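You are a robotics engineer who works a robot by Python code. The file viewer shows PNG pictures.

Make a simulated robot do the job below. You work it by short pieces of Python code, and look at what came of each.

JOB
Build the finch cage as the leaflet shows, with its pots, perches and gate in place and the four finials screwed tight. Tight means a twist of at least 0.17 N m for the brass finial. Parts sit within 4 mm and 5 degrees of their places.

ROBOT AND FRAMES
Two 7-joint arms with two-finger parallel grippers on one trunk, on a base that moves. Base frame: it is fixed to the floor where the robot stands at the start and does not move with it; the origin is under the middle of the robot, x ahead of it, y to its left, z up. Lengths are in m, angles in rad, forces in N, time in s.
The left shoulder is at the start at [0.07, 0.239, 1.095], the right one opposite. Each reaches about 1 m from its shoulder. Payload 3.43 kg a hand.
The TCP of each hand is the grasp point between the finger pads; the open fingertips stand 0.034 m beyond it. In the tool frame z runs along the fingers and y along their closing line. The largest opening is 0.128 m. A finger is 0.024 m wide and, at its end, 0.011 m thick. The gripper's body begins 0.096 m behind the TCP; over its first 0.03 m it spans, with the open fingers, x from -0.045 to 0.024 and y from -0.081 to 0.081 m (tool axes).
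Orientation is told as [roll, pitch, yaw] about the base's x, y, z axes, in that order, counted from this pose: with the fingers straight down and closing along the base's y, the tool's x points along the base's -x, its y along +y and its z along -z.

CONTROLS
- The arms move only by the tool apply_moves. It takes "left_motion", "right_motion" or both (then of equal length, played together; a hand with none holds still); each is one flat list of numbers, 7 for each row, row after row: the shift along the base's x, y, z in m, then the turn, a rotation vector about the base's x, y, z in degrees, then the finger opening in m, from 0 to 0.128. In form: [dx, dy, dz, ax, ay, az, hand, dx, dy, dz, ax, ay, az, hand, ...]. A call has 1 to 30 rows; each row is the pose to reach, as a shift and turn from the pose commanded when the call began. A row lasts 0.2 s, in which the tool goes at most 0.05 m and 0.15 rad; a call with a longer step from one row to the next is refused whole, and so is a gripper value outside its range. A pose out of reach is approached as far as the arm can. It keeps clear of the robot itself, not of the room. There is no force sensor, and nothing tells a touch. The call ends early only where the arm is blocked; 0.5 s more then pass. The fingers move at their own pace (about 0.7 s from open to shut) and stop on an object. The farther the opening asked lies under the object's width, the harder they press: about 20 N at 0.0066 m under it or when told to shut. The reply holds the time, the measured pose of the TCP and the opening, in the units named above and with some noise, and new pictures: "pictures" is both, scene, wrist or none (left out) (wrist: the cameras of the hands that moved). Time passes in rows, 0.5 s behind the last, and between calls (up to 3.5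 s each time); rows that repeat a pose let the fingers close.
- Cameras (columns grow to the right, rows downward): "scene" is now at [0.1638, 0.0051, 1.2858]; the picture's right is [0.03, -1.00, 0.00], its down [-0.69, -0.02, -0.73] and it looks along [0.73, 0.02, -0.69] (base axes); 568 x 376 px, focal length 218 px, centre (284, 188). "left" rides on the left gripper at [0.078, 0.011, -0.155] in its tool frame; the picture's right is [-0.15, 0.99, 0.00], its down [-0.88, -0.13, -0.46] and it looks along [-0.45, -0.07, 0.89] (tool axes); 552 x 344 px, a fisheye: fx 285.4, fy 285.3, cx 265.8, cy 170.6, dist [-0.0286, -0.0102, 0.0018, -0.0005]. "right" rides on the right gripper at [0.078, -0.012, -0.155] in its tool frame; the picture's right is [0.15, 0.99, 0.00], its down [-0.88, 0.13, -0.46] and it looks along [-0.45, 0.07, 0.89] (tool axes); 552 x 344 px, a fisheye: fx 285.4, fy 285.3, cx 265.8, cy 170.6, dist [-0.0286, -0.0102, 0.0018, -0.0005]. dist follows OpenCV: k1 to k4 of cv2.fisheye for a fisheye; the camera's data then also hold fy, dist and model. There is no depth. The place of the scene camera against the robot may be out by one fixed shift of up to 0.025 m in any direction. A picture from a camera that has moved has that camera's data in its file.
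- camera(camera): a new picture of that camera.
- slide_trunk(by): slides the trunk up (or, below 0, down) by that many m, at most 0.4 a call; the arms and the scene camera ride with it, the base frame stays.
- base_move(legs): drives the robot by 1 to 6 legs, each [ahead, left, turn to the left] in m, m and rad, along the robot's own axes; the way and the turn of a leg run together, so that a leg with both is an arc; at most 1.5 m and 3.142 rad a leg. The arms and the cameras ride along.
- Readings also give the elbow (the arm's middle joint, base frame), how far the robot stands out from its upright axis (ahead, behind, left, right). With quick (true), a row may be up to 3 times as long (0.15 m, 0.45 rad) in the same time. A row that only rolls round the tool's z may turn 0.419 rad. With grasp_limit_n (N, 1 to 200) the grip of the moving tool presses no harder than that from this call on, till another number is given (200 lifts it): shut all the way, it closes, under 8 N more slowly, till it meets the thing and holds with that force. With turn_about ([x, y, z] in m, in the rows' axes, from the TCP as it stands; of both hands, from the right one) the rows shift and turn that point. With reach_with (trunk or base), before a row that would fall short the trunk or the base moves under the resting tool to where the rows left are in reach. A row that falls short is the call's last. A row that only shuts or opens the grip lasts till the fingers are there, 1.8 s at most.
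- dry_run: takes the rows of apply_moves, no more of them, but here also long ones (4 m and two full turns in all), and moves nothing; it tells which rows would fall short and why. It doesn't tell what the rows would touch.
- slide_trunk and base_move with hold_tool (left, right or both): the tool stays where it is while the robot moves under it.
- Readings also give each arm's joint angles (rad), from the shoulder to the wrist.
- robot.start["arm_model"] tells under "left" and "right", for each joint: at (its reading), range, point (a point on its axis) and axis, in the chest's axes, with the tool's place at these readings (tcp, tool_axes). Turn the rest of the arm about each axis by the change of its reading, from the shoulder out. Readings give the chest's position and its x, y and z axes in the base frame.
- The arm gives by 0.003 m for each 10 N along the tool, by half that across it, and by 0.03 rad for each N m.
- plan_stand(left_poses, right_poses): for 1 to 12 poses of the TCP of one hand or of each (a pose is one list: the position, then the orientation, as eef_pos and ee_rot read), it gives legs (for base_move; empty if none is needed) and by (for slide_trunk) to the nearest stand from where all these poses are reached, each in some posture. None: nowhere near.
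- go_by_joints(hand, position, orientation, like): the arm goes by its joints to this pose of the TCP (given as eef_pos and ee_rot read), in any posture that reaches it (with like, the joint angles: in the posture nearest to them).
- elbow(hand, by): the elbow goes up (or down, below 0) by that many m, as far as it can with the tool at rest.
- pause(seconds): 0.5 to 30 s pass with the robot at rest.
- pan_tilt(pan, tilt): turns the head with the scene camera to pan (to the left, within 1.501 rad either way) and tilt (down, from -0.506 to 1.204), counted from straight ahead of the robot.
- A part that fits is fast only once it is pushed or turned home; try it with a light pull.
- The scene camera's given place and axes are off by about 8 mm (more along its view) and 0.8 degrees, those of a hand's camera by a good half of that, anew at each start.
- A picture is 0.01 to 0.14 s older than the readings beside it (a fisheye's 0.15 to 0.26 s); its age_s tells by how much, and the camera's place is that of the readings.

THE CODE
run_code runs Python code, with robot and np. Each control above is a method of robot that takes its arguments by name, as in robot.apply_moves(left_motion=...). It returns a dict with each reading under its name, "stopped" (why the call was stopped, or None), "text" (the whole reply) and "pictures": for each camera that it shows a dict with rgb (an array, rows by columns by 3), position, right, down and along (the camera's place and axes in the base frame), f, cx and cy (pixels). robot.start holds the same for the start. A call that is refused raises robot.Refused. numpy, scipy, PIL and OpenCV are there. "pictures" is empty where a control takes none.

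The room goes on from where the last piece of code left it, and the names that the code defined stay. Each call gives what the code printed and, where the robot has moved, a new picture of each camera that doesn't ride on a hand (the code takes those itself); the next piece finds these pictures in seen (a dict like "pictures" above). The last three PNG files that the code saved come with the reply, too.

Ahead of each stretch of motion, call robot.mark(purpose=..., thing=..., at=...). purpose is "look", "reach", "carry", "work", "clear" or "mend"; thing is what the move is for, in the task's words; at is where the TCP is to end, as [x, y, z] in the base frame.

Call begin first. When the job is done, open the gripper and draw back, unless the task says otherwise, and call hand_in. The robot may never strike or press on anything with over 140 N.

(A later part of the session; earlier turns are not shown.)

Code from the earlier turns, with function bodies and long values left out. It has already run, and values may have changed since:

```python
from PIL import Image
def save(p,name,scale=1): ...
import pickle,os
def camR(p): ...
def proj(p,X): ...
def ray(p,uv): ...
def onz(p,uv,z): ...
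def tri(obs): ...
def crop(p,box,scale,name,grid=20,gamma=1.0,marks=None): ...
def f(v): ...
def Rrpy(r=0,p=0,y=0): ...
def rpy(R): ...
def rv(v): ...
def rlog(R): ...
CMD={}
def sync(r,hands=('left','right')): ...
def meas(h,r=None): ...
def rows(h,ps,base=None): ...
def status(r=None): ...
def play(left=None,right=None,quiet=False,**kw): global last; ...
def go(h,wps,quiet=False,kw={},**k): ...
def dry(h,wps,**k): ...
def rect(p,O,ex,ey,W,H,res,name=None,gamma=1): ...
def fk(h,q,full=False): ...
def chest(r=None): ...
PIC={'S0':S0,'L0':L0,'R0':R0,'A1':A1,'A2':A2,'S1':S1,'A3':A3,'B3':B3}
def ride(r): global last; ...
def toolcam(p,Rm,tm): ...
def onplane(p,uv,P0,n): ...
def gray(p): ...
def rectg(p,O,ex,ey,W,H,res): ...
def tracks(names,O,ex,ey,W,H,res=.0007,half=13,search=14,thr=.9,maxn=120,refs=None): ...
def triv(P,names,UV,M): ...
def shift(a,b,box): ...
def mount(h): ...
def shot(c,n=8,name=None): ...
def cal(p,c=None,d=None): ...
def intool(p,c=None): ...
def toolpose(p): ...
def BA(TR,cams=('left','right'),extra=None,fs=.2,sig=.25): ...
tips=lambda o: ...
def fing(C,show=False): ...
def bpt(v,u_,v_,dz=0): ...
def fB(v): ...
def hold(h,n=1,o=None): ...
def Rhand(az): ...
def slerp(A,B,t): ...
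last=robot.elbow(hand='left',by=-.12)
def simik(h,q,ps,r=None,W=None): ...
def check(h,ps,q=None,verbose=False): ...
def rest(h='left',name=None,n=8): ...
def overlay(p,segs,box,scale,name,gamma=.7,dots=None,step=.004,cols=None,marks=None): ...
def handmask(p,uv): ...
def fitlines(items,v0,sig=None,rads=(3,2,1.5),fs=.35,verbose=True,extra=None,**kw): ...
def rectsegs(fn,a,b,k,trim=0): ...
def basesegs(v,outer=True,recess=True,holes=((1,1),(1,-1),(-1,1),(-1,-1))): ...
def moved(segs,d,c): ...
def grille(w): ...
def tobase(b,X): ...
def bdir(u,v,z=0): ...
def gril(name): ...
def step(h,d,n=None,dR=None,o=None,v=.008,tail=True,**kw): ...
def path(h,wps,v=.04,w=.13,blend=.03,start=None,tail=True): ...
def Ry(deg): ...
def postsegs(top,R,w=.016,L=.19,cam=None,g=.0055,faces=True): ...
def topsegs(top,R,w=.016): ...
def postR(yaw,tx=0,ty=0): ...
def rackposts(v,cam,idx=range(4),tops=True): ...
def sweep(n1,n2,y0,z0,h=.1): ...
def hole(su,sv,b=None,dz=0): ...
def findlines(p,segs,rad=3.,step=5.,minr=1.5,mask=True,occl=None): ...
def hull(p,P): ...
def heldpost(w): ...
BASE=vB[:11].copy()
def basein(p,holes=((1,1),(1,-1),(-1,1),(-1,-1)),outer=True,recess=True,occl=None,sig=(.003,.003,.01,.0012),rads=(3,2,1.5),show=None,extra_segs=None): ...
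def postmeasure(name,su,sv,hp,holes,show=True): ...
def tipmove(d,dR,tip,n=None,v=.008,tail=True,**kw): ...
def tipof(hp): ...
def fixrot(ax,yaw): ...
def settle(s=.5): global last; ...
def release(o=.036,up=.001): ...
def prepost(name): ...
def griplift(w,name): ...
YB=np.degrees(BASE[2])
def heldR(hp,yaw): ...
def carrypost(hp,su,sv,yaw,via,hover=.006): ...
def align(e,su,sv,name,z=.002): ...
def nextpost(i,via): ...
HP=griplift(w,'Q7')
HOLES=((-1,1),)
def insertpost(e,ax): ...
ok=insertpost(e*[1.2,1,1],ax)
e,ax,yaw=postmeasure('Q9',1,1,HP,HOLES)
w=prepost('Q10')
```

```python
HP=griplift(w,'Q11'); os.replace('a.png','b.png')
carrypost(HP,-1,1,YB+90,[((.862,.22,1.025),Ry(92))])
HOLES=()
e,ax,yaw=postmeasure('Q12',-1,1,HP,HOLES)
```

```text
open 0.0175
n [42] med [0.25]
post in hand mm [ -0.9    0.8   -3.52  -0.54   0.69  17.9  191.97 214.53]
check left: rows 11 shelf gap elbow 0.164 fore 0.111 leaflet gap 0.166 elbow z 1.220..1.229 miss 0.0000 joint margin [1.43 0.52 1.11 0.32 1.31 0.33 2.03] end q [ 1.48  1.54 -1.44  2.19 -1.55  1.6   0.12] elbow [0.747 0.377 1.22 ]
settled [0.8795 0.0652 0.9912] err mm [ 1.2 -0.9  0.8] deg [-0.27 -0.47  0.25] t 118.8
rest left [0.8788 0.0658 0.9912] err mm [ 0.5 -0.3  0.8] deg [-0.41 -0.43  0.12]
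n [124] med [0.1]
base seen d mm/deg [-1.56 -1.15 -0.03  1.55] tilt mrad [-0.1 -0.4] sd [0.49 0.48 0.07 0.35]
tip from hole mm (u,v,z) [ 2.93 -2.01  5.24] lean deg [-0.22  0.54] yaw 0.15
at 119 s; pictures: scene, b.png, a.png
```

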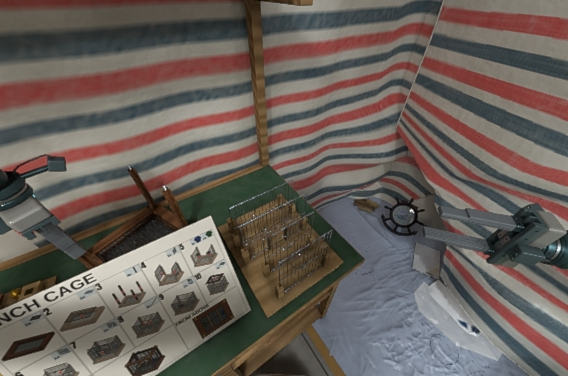

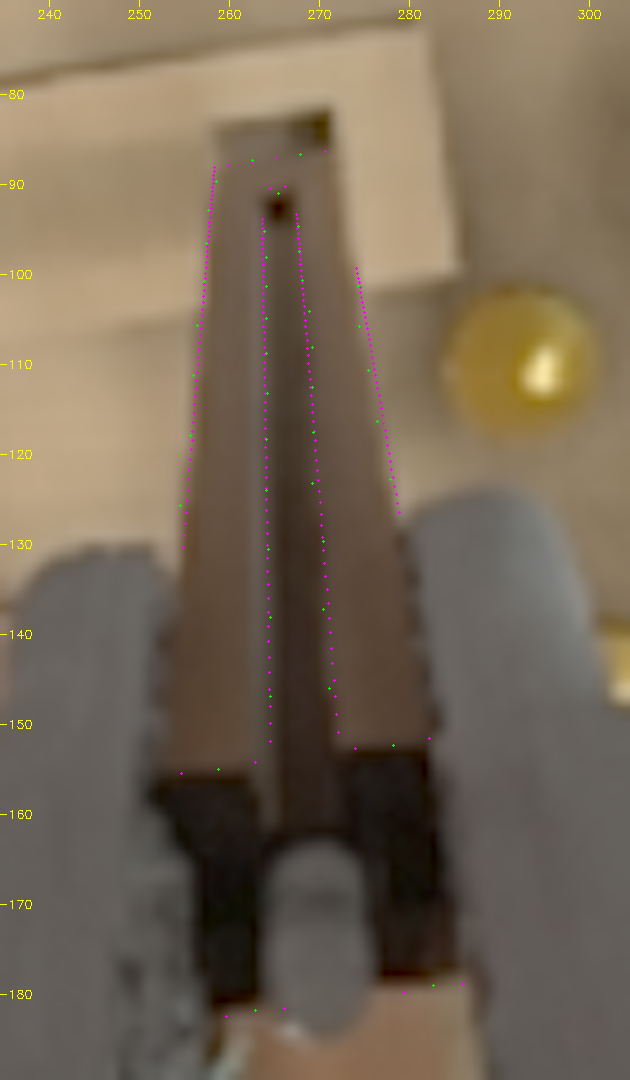

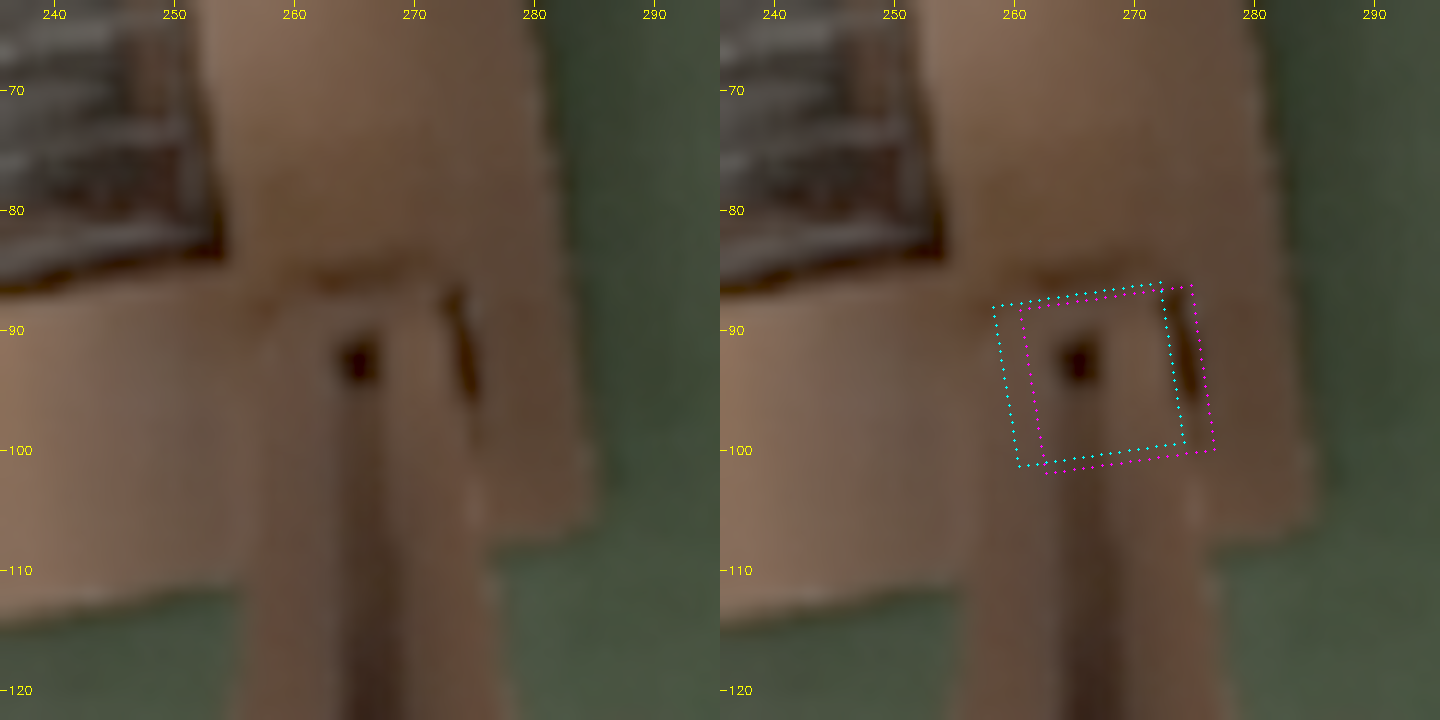

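```python
HP[4]=.0004; e[0]+=.0003
e,ax,yaw=align(e,-1,1,'Q13')
if np.abs(e[:2]).max()<.0013:
    ok=insertpost(e,ax); print(ok); os.replace('a.png','b.png')
    e,ax,yaw=postmeasure('Q14',-1,1,HP,HOLES)
```

```text
move -> [0.8771 0.066  0.9873] err mm [ 2.6 -0.6  0.1] deg [-0.25 -0.52  0.25] open 0.0175 t 119.4
settled [0.877  0.0659 0.9873] err mm [ 2.5 -0.7  0.1] deg [-0.27 -0.47  0.25] t 119.9
rest left [0.876  0.0661 0.9869] err mm [ 1.5 -0.5 -0.2] deg [-0.39 -0.31  0.2 ]
n [121] med [0.1]
base seen d mm/deg [-0.02 -1.08  0.02  1.22] tilt mrad [-0.2 -0.5] sd [0.49 0.48 0.08 0.35]
tip from hole mm (u,v,z) [-0.96  0.32  1.35] lean deg [-0.19  0.47] yaw 0.18
give mm 1.0
move -> [0.8769 0.0656 0.9597] err mm [0.1 0.2 5.9] deg [-0.12 -0.54  0.13] open 0.0175 t 122.8
True
rest left [0.8776 0.0655 0.9609] err mm [0.7 0.1 7.1] deg [-0.13 -0.56  0.1 ]
n [129] med [0.11]
base seen d mm/deg [ 0.4  -0.37  0.04  2.57] tilt mrad [ 0.2 -0.8] sd [0.45 0.44 0.07 0.33]
tip from hole mm (u,v,z) [ -0.03   0.85 -26.08] lean deg [-0.3  -0.13] yaw 0.06
at 123 s; pictures: scene, b.png, a.png
```

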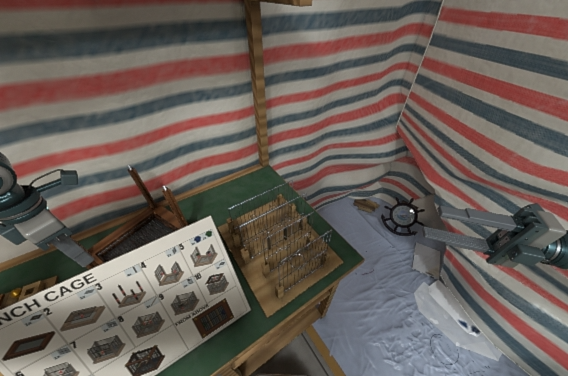

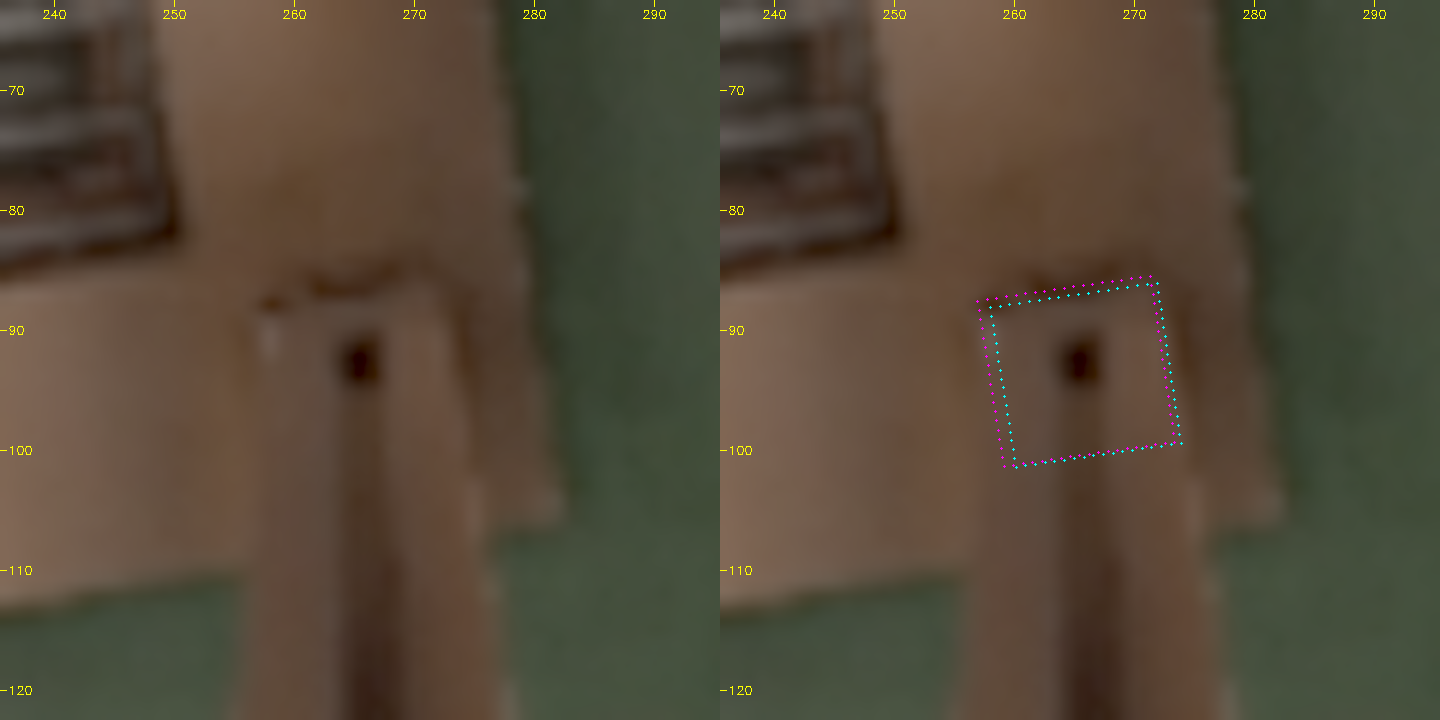

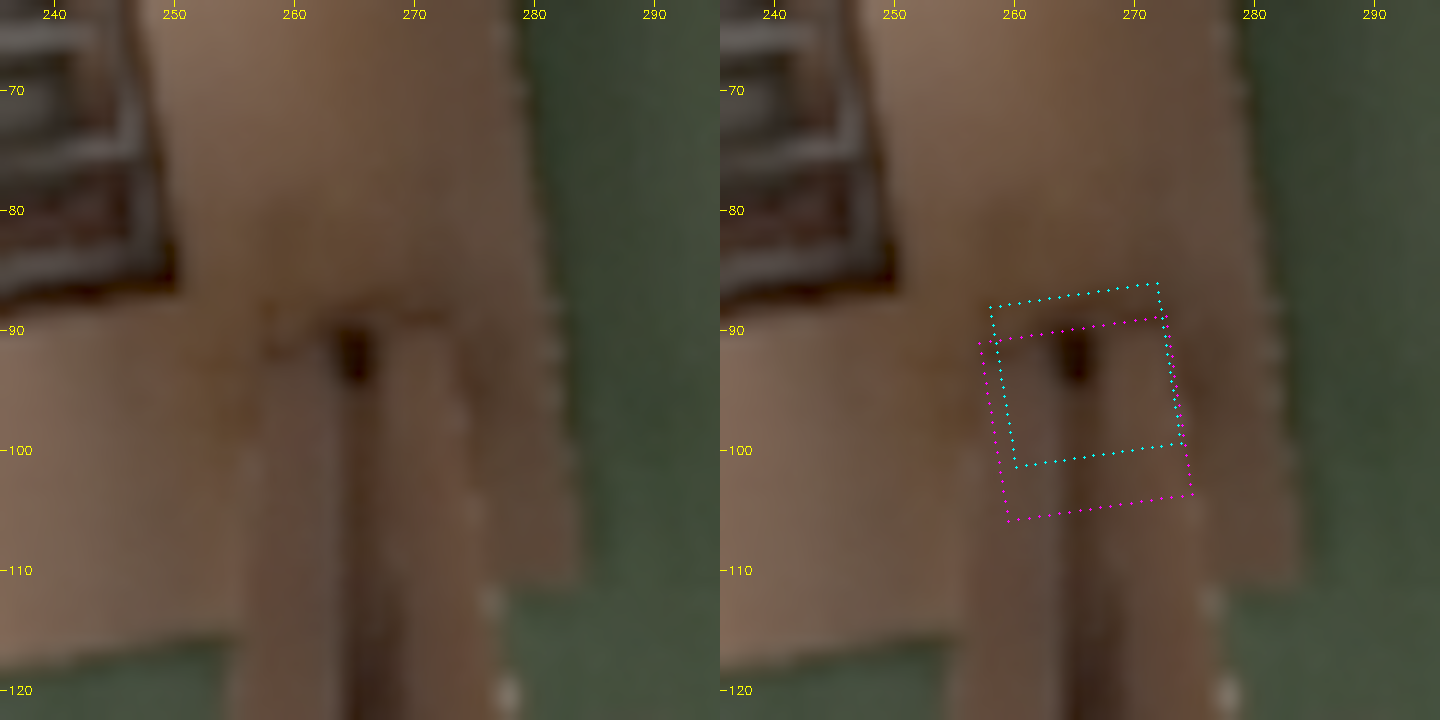

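```python
for n in ('A4','A5','A6','A7','A8','A9'): PIC[n].setdefault('open',.003)
PIC['A4']['open']=.04
crop(PIC['A4'],(10,0,250,220),6,'a.png',gamma=.6,grid=10); crop(PIC['A8'],(380,0,552,300),4,'b.png',gamma=.7,grid=10); crop(PIC['A6'],(50,0,260,200),6,'c.png',gamma=.6,grid=10)
```

```text
at 123 s; pictures: a.png, b.png, c.png
```

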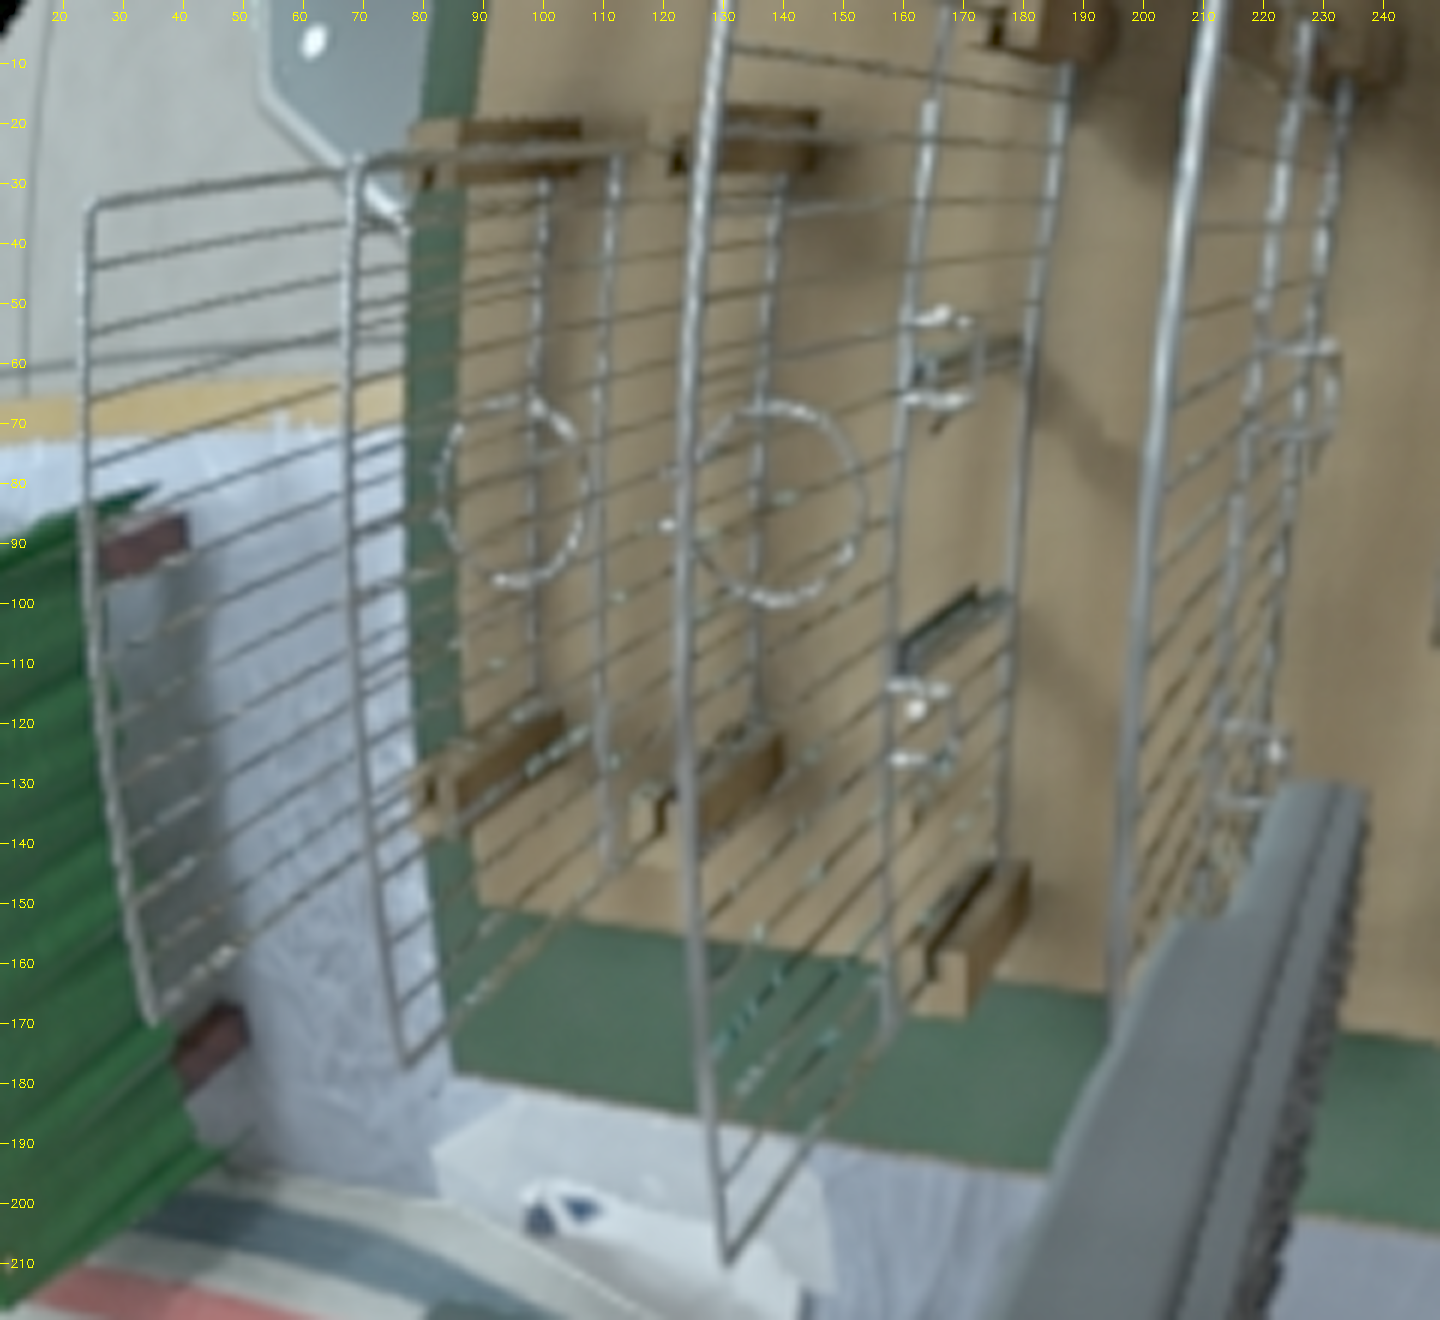

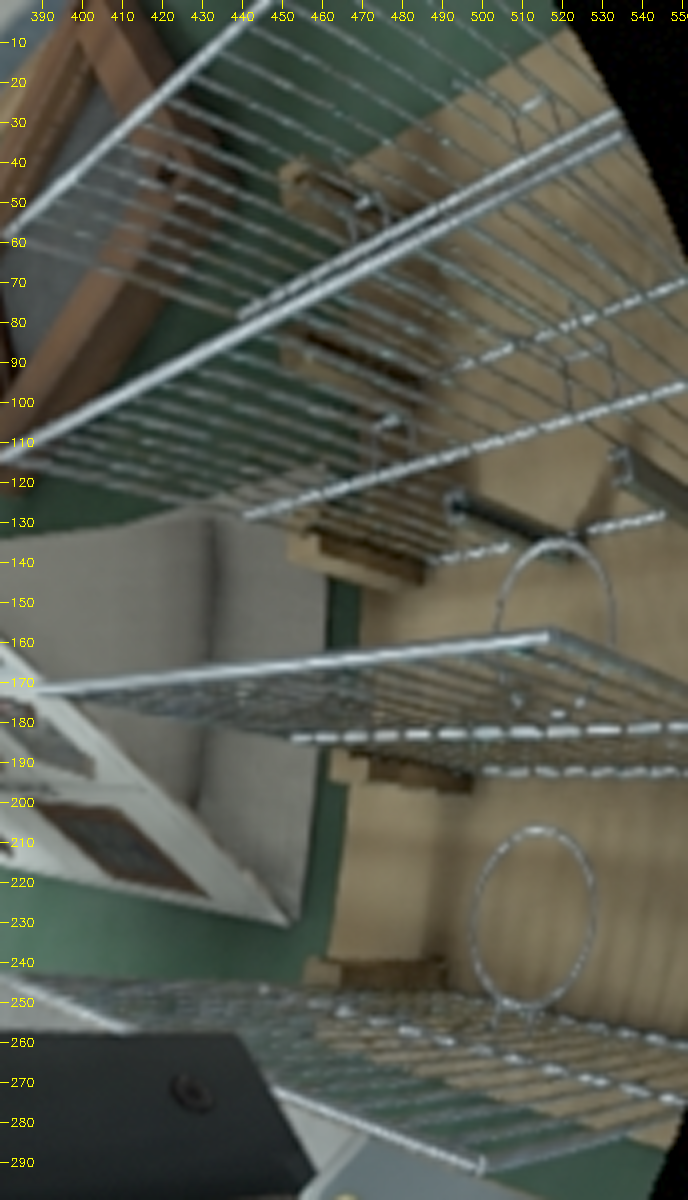

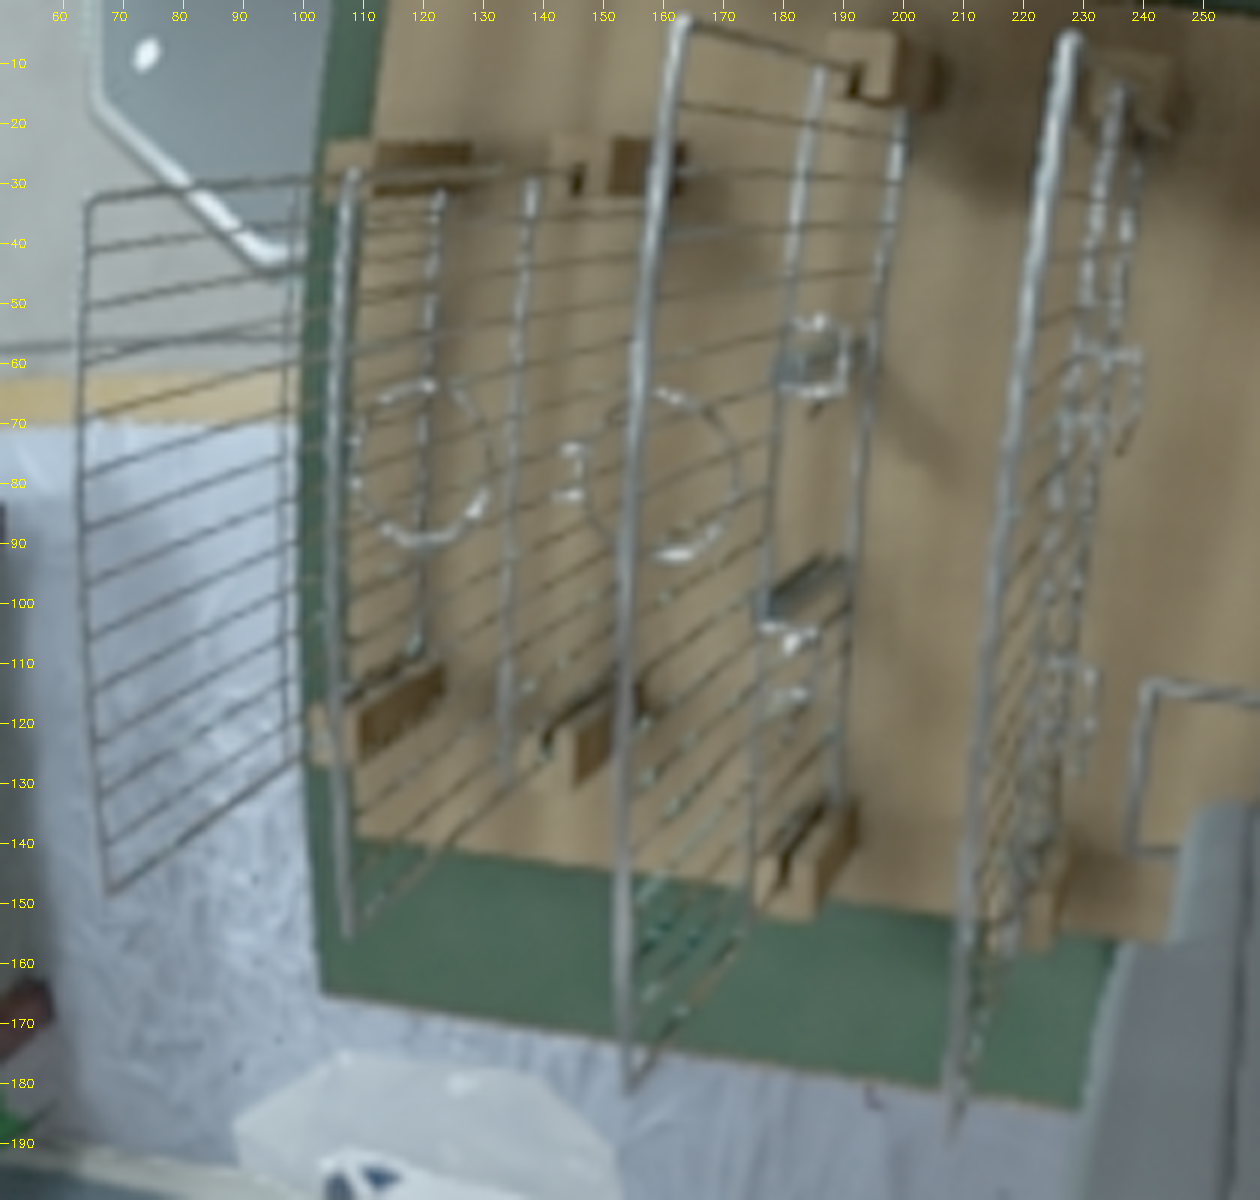

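```python
def panelsegs(O,Rp,W,Hh,zm,n,wires=True,kind='r',lo=0.,skip=()):
    """O: middle of the bottom rail's axis; Rp columns: along, normal (to the inside), up"""
    f=lambda a,z:O+Rp@[a,0,z]
    S=[(f(-W/2,Hh),f(W/2,Hh),kind),(f(-W/2+.008,zm),f(W/2-.008,zm),kind),(f(-W/2+.012,0),f(W/2-.012,0),kind),(f(-W/2,lo),f(-W/2,Hh),kind),(f(W/2,lo),f(W/2,Hh),kind)]
    if wires: S+=[(f(a,zm+.004),f(a,Hh-.004),'r') for a in np.linspace(-W/2,W/2,n+1)[1:-1]]
    return S
def rackpanel(w):  # x,y,z,yaw,lean
    return w[:3],rv([0,0,w[3]])@rv([0,w[4],0])@np.array([[0,1.,0],[-1,0,0],[0,0,1]])
def ringsegs(O,Rp,r,d,z,n=16):
    P=[O+Rp@[r*np.cos(t),d+r*np.sin(t),z] for t in np.linspace(0,2*np.pi,n+1)]; return [(a,b,'rb') for a,b in zip(P,P[1:])]
def rackside(v):
    S=[]
    for k in range(2):
        O,Rp=rackpanel(v[6+5*k:11+5*k]); S+=panelsegs(O,Rp,v[0],v[1],v[2],13,lo=.07)+ringsegs(O,Rp,v[3],v[4],v[5])
    return S
v0=np.r_[.166,.187,.094,.021,.027,.06,.609,-.397,.748,0,0,.684,-.397,.748,0,0]
nm=['A4','A6','A8']
ims=[overlay(cal(PIC[n]),rackside(v0),b,4,None,gamma=.6) for n,b in zip(nm,[(10,0,170,200),(50,0,190,200),(380,120,552,320)])]
Image.fromarray(np.hstack(ims)).save('a.png')
a4,a6,a8=[cal(PIC[n]) for n in nm]
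print(tri([(a4,(95.3,81.7)),(a6,(119.7,77.3)),(a8,(513,229))]),tri([(a4,(139,83.5)),(a6,(159,78.7)),(a8,(518.5,156))]))
print(tri([(a4,(110.7,145)),(a6,(134,131))]),tri([(a4,(112.3,24.5)),(a6,(138.3,28.5)),(a8,(451,184))]))
```

```text
(array([ 0.6369, -0.3977,  0.8118]), [array([-1. ,  0.5]), array([ 0.7, -0.6]), array([ 0.4, -0.3])]) (array([ 0.7118, -0.3968,  0.8111]), [array([-0.8,  0.1]), array([ 0.7, -0.1]), array([0. , 0.1])])
(array([ 0.6715, -0.4883,  0.8245]), [array([0.1, 0.2]), array([-0.1, -0.2])]) (array([ 0.6809, -0.3137,  0.8443]), [array([-1.1, -0.2]), array([ 0.3, -0.2]), array([ 0.7, -0.7])])
at 123 s; pictures: a.png
```

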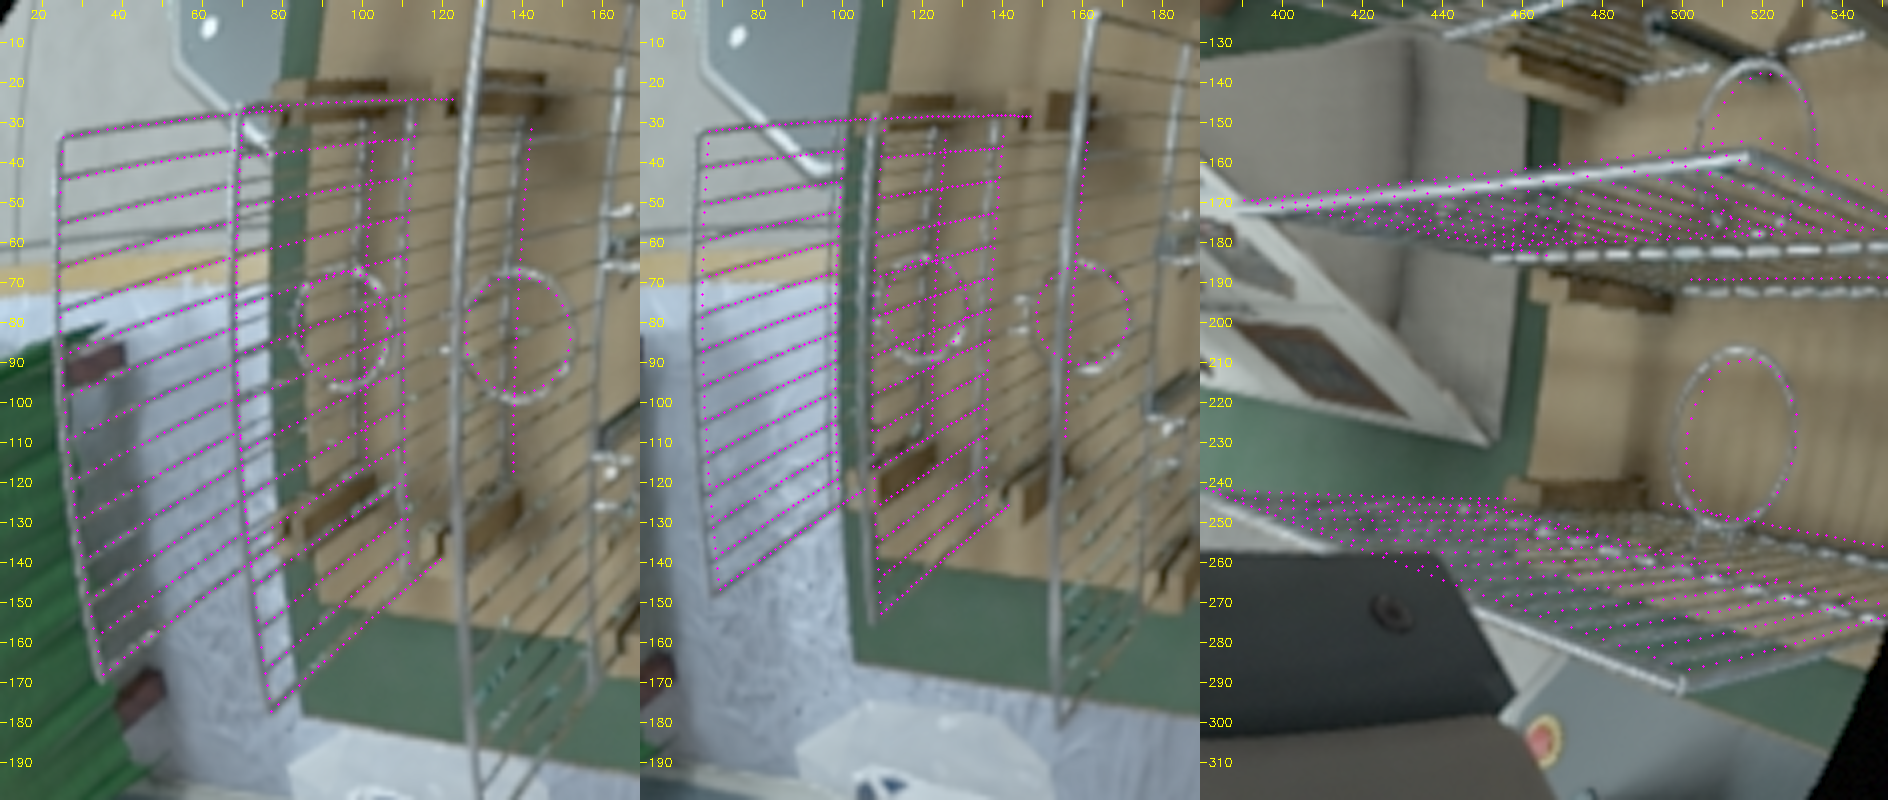

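```python
v0=np.r_[.167,.187,.094,.022,.029,.063,.607,-.397,.749,0,0,.682,-.397,.749,0,0]
items=[(cal(PIC[n]),(lambda v,k=k,c=cal(PIC[n])['position']:moved(rackside(v),v[16+6*k:22+6*k],c))) for k,n in enumerate(nm)]
v,sd,dots=fitlines(items,np.r_[v0,np.zeros(18)],np.r_[[.003]*6,[.003,.003,.003,.01,.01]*2,np.tile([.0012]*3+[.002]*3,3)],rads=(2.5,2,1.3))
print(v[:6]*1000,v[6:16].reshape(2,5),v[16:].reshape(3,6)*1000); SV=v[:16]
ims=[overlay(items[k][0],items[k][1](v),b,4,None,gamma=.6) for k,b in enumerate([(10,0,170,200),(50,0,190,200),(380,120,552,320)])]
Image.fromarray(np.hstack(ims)).save('a.png')
DPs=v[16:].reshape(3,6)
def racklong(v):
    S=[]
    for k in range(2):
        O,Rp=rackpanel(v[3+5*k:8+5*k]); S+=panelsegs(O,Rp,v[0],v[1],v[2],17,lo=.07,wires=False)
    return S
v0=np.r_[.227,.187,.094,.752,-.397,.749,0,0,.821,-.397,.749,0,0]
items=[(cal(PIC[n]),(lambda v,k=k,c=cal(PIC[n])['position']:moved(racklong(v),DPs[k],c))) for k,n in enumerate(nm)]
v,sd,dots=fitlines(items,v0,np.r_[[.002]*3,[.003,.003,.002,.01,.01]*2],rads=(4,2.5,1.5)); LV=v
print(v[:3]*1000,v[3:].reshape(2,5))
ims=[overlay(items[k][0],items[k][1](v),b,4,None,gamma=.6) for k,b in enumerate([(110,0,250,220),(140,0,260,220),(380,0,552,220)])]
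Image.fromarray(np.hstack(ims)).save('b.png')
```

```text
n [357, 265, 318] med [0.22, 0.21, 0.26]
[168.3889 186.8301  93.8119  22.7895  30.0767  64.035 ] [[ 0.6065 -0.3977  0.7494  0.0005  0.0025]
 [ 0.6797 -0.3978  0.7492  0.0002  0.0093]] [[ 0.7179  0.1805 -2.4168  0.9429  1.4608 -0.0116]
 [-0.6312 -0.4387  1.3976  1.4101 -0.0047  0.9385]
 [-0.5457  0.0134  1.1119  0.4234 -1.0834 -0.4574]]
n [174, 147, 146] med [0.39, 0.44, 0.1]
[227.7041 186.4746  91.4201] [[ 0.755  -0.3969  0.7494  0.0016 -0.0179]
 [ 0.8248 -0.3965  0.7498 -0.0013  0.0051]]
at 123 s; pictures: a.png, b.png
```

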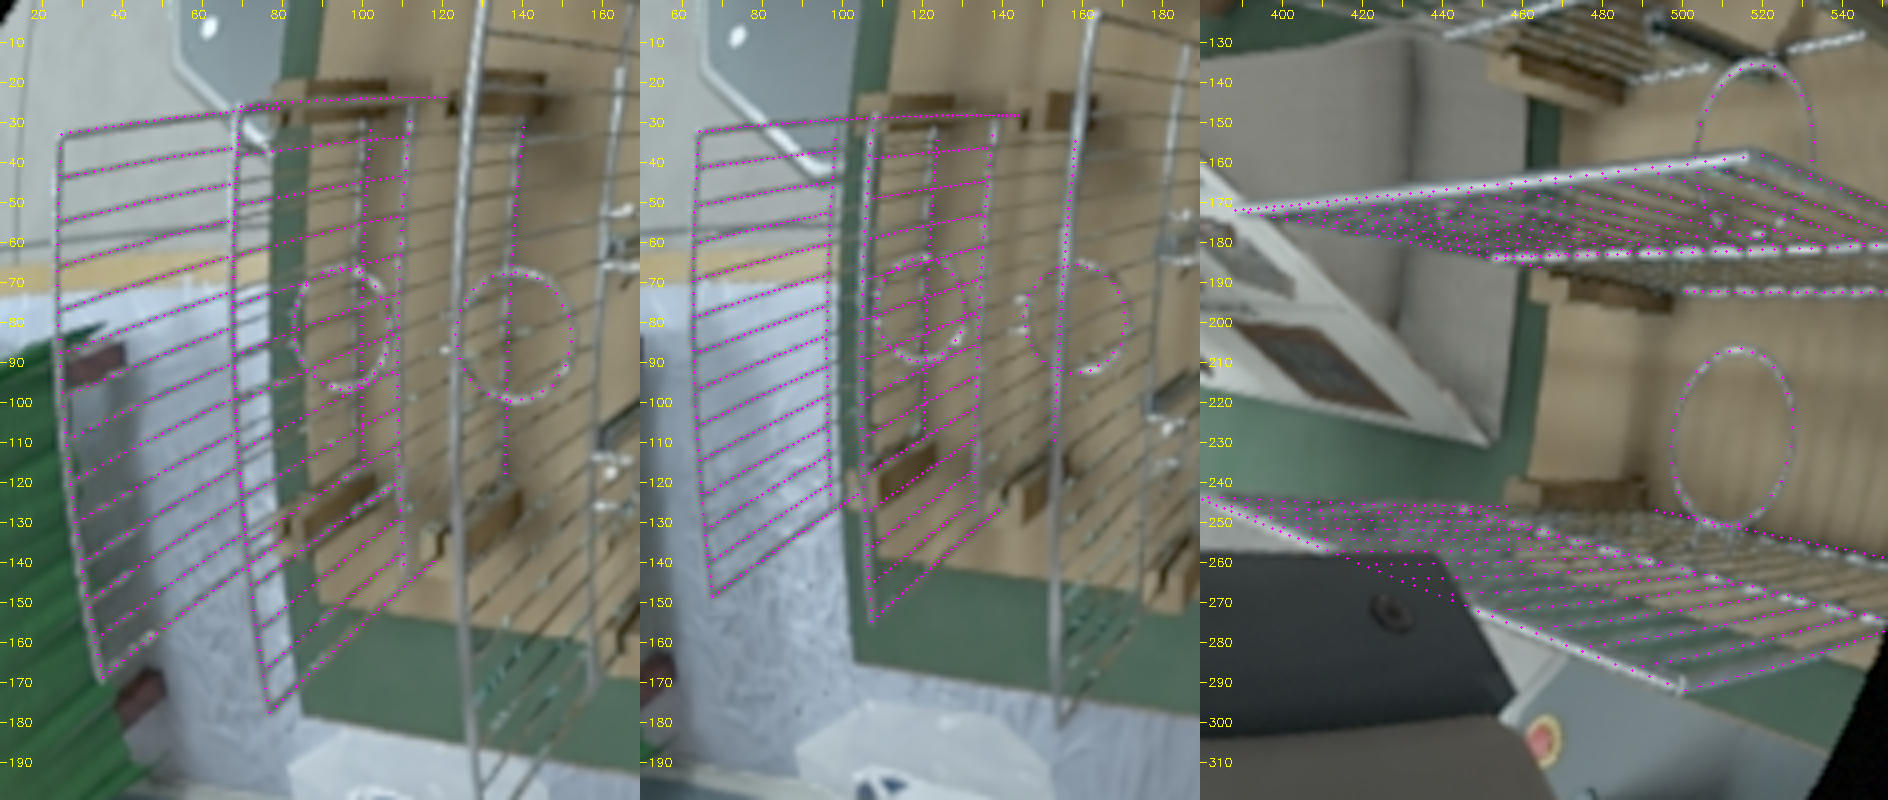

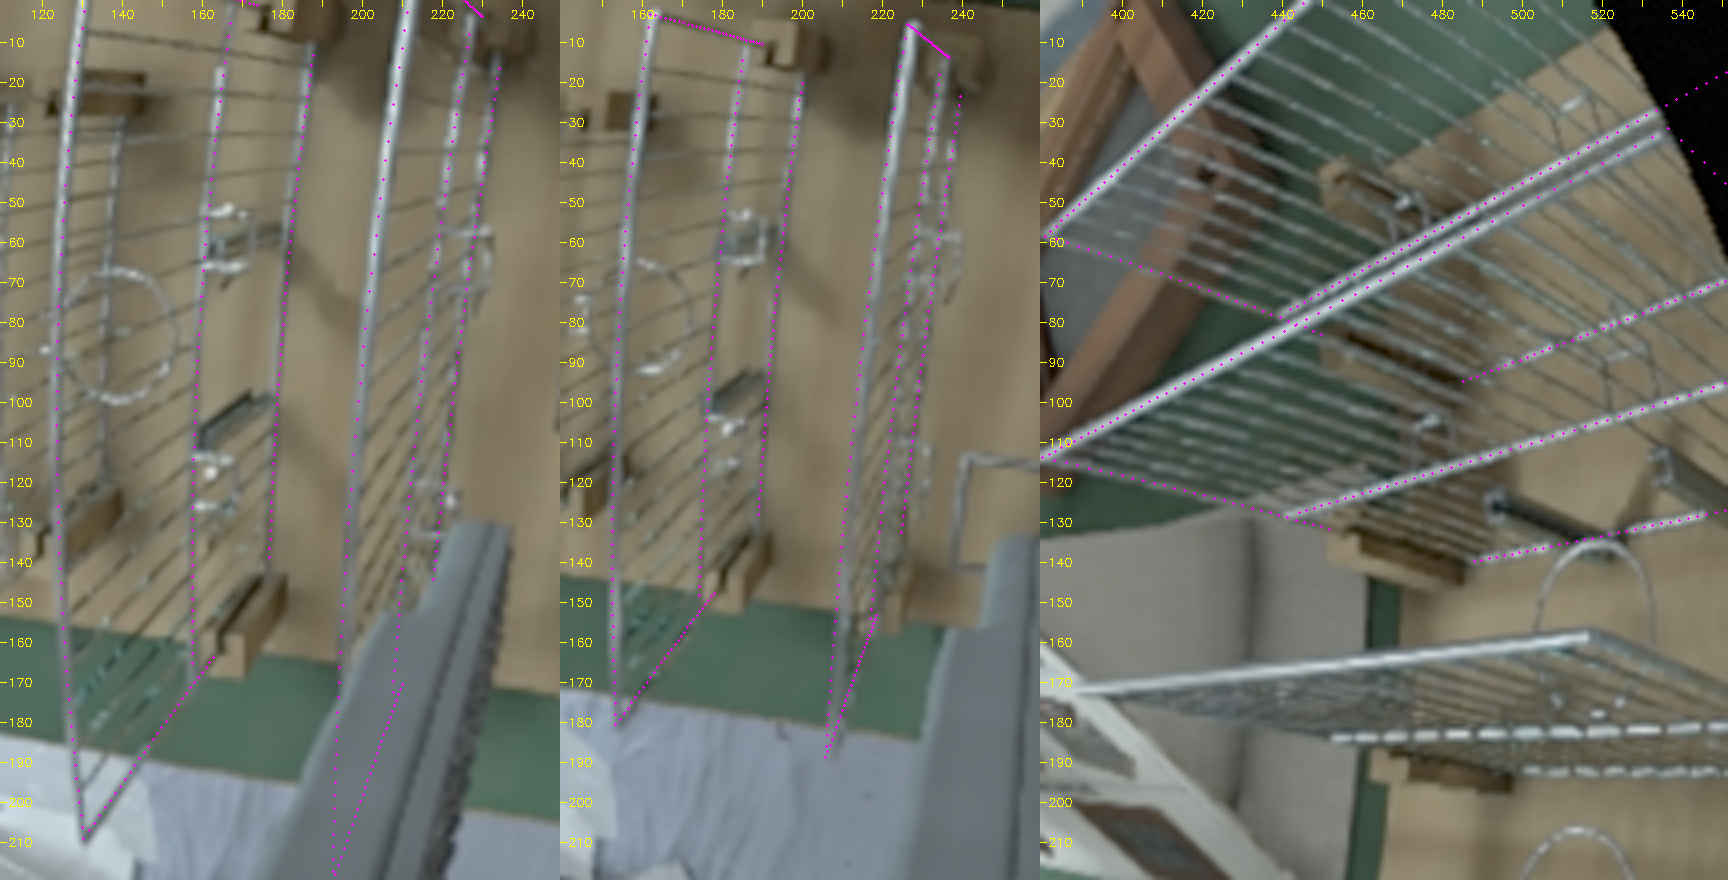

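```python
GZ=.066; ZR=.936-GZ
c=CMD['left']; rel,st=release(.036,.004)
ps=rel+path('left',[(np.r_[c[0][:2],1.045],None,.036),((.80,-.13,1.065),Ry(104),.03),((.70,-.36,1.055),Ry(90),.026),((.681,-.398,1.01),Ry(90)),((.681,-.398,ZR),Ry(90),.024)],start=st,blend=.02,v=.038)
o=check('left',ps)
T=bpt(BASE,0,-.12); 
ps2=path('left',[((.681,-.398,1.085),),((.86,-.39,1.09),Ry(125)),((1.02,-.24,1.105),Ry(190)),((T[0],T[1],1.11),Ry(YB+180))],start=ps[-1])
o2=check('left',ps2,q=o[-1][0])
for (q,P,_),r_ in zip(o2,ps2): print(np.round(r_[0],3),np.round(P[3],3),np.round(q,2))
```

```text
check left: rows 25 shelf gap elbow 0.114 fore 0.087 leaflet gap 0.051 elbow z 1.121..1.231 miss 0.0000 joint margin [1.38 0.69 0.99 0.25 1.06 0.23 2.33] end q [ 1.33  0.29 -1.58  1.85 -1.81  1.56  0.61] elbow [ 0.845 -0.105  1.121]
check left: rows 25 shelf gap elbow 0.084 fore 0.025 leaflet gap 0.068 elbow z 1.134..1.261 miss 0.0000 joint margin [1.28 0.68 1.01 0.62 1.09 0.16 1.49] end q [ 1.68  0.92 -1.4   1.39 -1.55  1.85  1.51] elbow [0.876 0.155 1.258]
[ 0.681 -0.398  0.892] [ 0.847 -0.106  1.134] [ 1.36  0.29 -1.56  1.86 -1.77  1.58  0.62]
[ 0.681 -0.398  0.931] [ 0.851 -0.109  1.157] [ 1.42  0.29 -1.52  1.88 -1.7   1.62  0.63]
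[ 0.681 -0.398  0.971] [ 0.853 -0.111  1.181] [ 1.47  0.29 -1.47  1.89 -1.64  1.66  0.64]
[ 0.681 -0.398  1.01 ] [ 0.853 -0.113  1.206] [ 1.53  0.29 -1.43  1.89 -1.57  1.7   0.65]
[ 0.681 -0.398  1.049] [ 0.853 -0.115  1.23 ] [ 1.58  0.28 -1.39  1.87 -1.5   1.74  0.65]
[ 0.691 -0.398  1.079] [ 0.853 -0.112  1.248] [ 1.62  0.29 -1.36  1.84 -1.46  1.77  0.63]
[ 0.722 -0.396  1.086] [ 0.859 -0.098  1.253] [ 1.63  0.32 -1.36  1.79 -1.46  1.78  0.67]
[ 0.76  -0.394  1.087] [ 0.864 -0.083  1.253] [ 1.64  0.36 -1.37  1.72 -1.47  1.78  0.7 ]
[ 0.797 -0.393  1.088] [ 0.868 -0.072  1.253] [ 1.64  0.39 -1.37  1.64 -1.49  1.79  0.72]
[ 0.835 -0.391  1.089] [ 0.87  -0.064  1.254] [ 1.64  0.41 -1.38  1.56 -1.5   1.79  0.74]
[ 0.864 -0.383  1.091] [ 0.873 -0.055  1.256] [ 1.64  0.43 -1.39  1.5  -1.51  1.79  0.79]
[ 0.884 -0.367  1.092] [ 0.876 -0.039  1.256] [ 1.65  0.47 -1.39  1.49 -1.52  1.79  0.87]
[ 0.902 -0.35   1.094] [ 0.88  -0.023  1.257] [ 1.65  0.51 -1.39  1.48 -1.52  1.8   0.95]
[ 0.92  -0.333  1.096] [ 0.882 -0.007  1.257] [ 1.65  0.54 -1.39  1.47 -1.52  1.8   1.03]
[ 0.938 -0.317  1.097] [0.884 0.007 1.258] [ 1.66  0.58 -1.39  1.46 -1.52  1.8   1.11]
[ 0.956 -0.3    1.099] [0.886 0.021 1.258] [ 1.66  0.61 -1.39  1.44 -1.52  1.81  1.19]
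[ 0.975 -0.283  1.101] [0.887 0.033 1.259] [ 1.66  0.64 -1.4   1.41 -1.53  1.81  1.26]
[ 0.993 -0.266  1.102] [0.887 0.045 1.26 ] [ 1.67  0.66 -1.4   1.38 -1.53  1.81  1.33]
[ 1.01  -0.248  1.104] [0.887 0.056 1.261] [ 1.67  0.69 -1.4   1.35 -1.54  1.82  1.4 ]
[ 1.025 -0.221  1.106] [0.887 0.076 1.26 ] [ 1.67  0.74 -1.4   1.35 -1.54  1.82  1.45]
[ 1.036 -0.184  1.107] [0.885 0.106 1.259] [ 1.68  0.81 -1.4   1.37 -1.54  1.83  1.48]
[ 1.048 -0.146  1.109] [0.88  0.135 1.258] [ 1.68  0.87 -1.4   1.38 -1.54  1.84  1.5 ]
[ 1.054 -0.125  1.11 ] [0.878 0.149 1.258] [ 1.68  0.91 -1.4   1.39 -1.55  1.84  1.51]
[ 1.056 -0.118  1.11 ] [0.876 0.155 1.258] [ 1.68  0.92 -1.4   1.39 -1.55  1.85  1.51]
[ 1.056 -0.117  1.11 ] [0.876 0.155 1.258] [ 1.68  0.92 -1.4   1.39 -1.55  1.85  1.51]
at 123 s; pictures: none, as the robot has not moved
```

```python
ps=rel+path('left',[(np.r_[c[0][:2],1.045],None,.036),((.80,-.13,1.065),Ry(104),.03),((.70,-.36,1.055),Ry(90),.026),((.681,-.398,1.02),Ry(90)),((.681,-.398,.985),Ry(90),.024)],start=st,blend=.02,v=.038)
robot.mark(purpose='reach',thing='side panel',at=[.681,-.398,ZR])
play(left=ps); settle()
W1=rest('left','W1'); 
overlay(cal(W1),rackside(SV)+racklong(LV),(120,0,420,250),5,'a.png',gamma=.6)
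```

```text
left pos [ 0.681  -0.3954  0.986 ] rpy [-0.005  0.001  1.568] open 0.0242 | err mm [0.  2.6 1. ] deg [-0.1 -0.3 -0.2]
   q [1.524, 0.305, -1.513, 1.918, -1.607, 1.627, 0.66] elbow [0.8574, -0.1082, 1.2052]
right pos [ 0.4301 -0.6188  1.0477] rpy [-1.571 -0.003  2.267] open 0.0593 | err mm [ 0.1  1.2 -2.3] deg [ 0.1  0.1 -0.1]
   q [0.271, 1.569, -0.787, 2.007, 0.152, 0.918, -0.595] elbow [-0.0465, -0.6959, 1.2064]
t 128.6 chest [0.2674, -0.1, 1.2242] base [0.2664, -0.0969, -0.623] stopped None
settled [ 0.6809 -0.3956  0.986 ] err mm [-0.1  2.4  1. ] deg [-0.06 -0.29 -0.16] t 129.1
rest left [ 0.6817 -0.3967  0.9858] err mm [0.7 1.3 0.8] deg [-0.11 -0.27 -0.07]
at 129 s; pictures: scene, a.png
```

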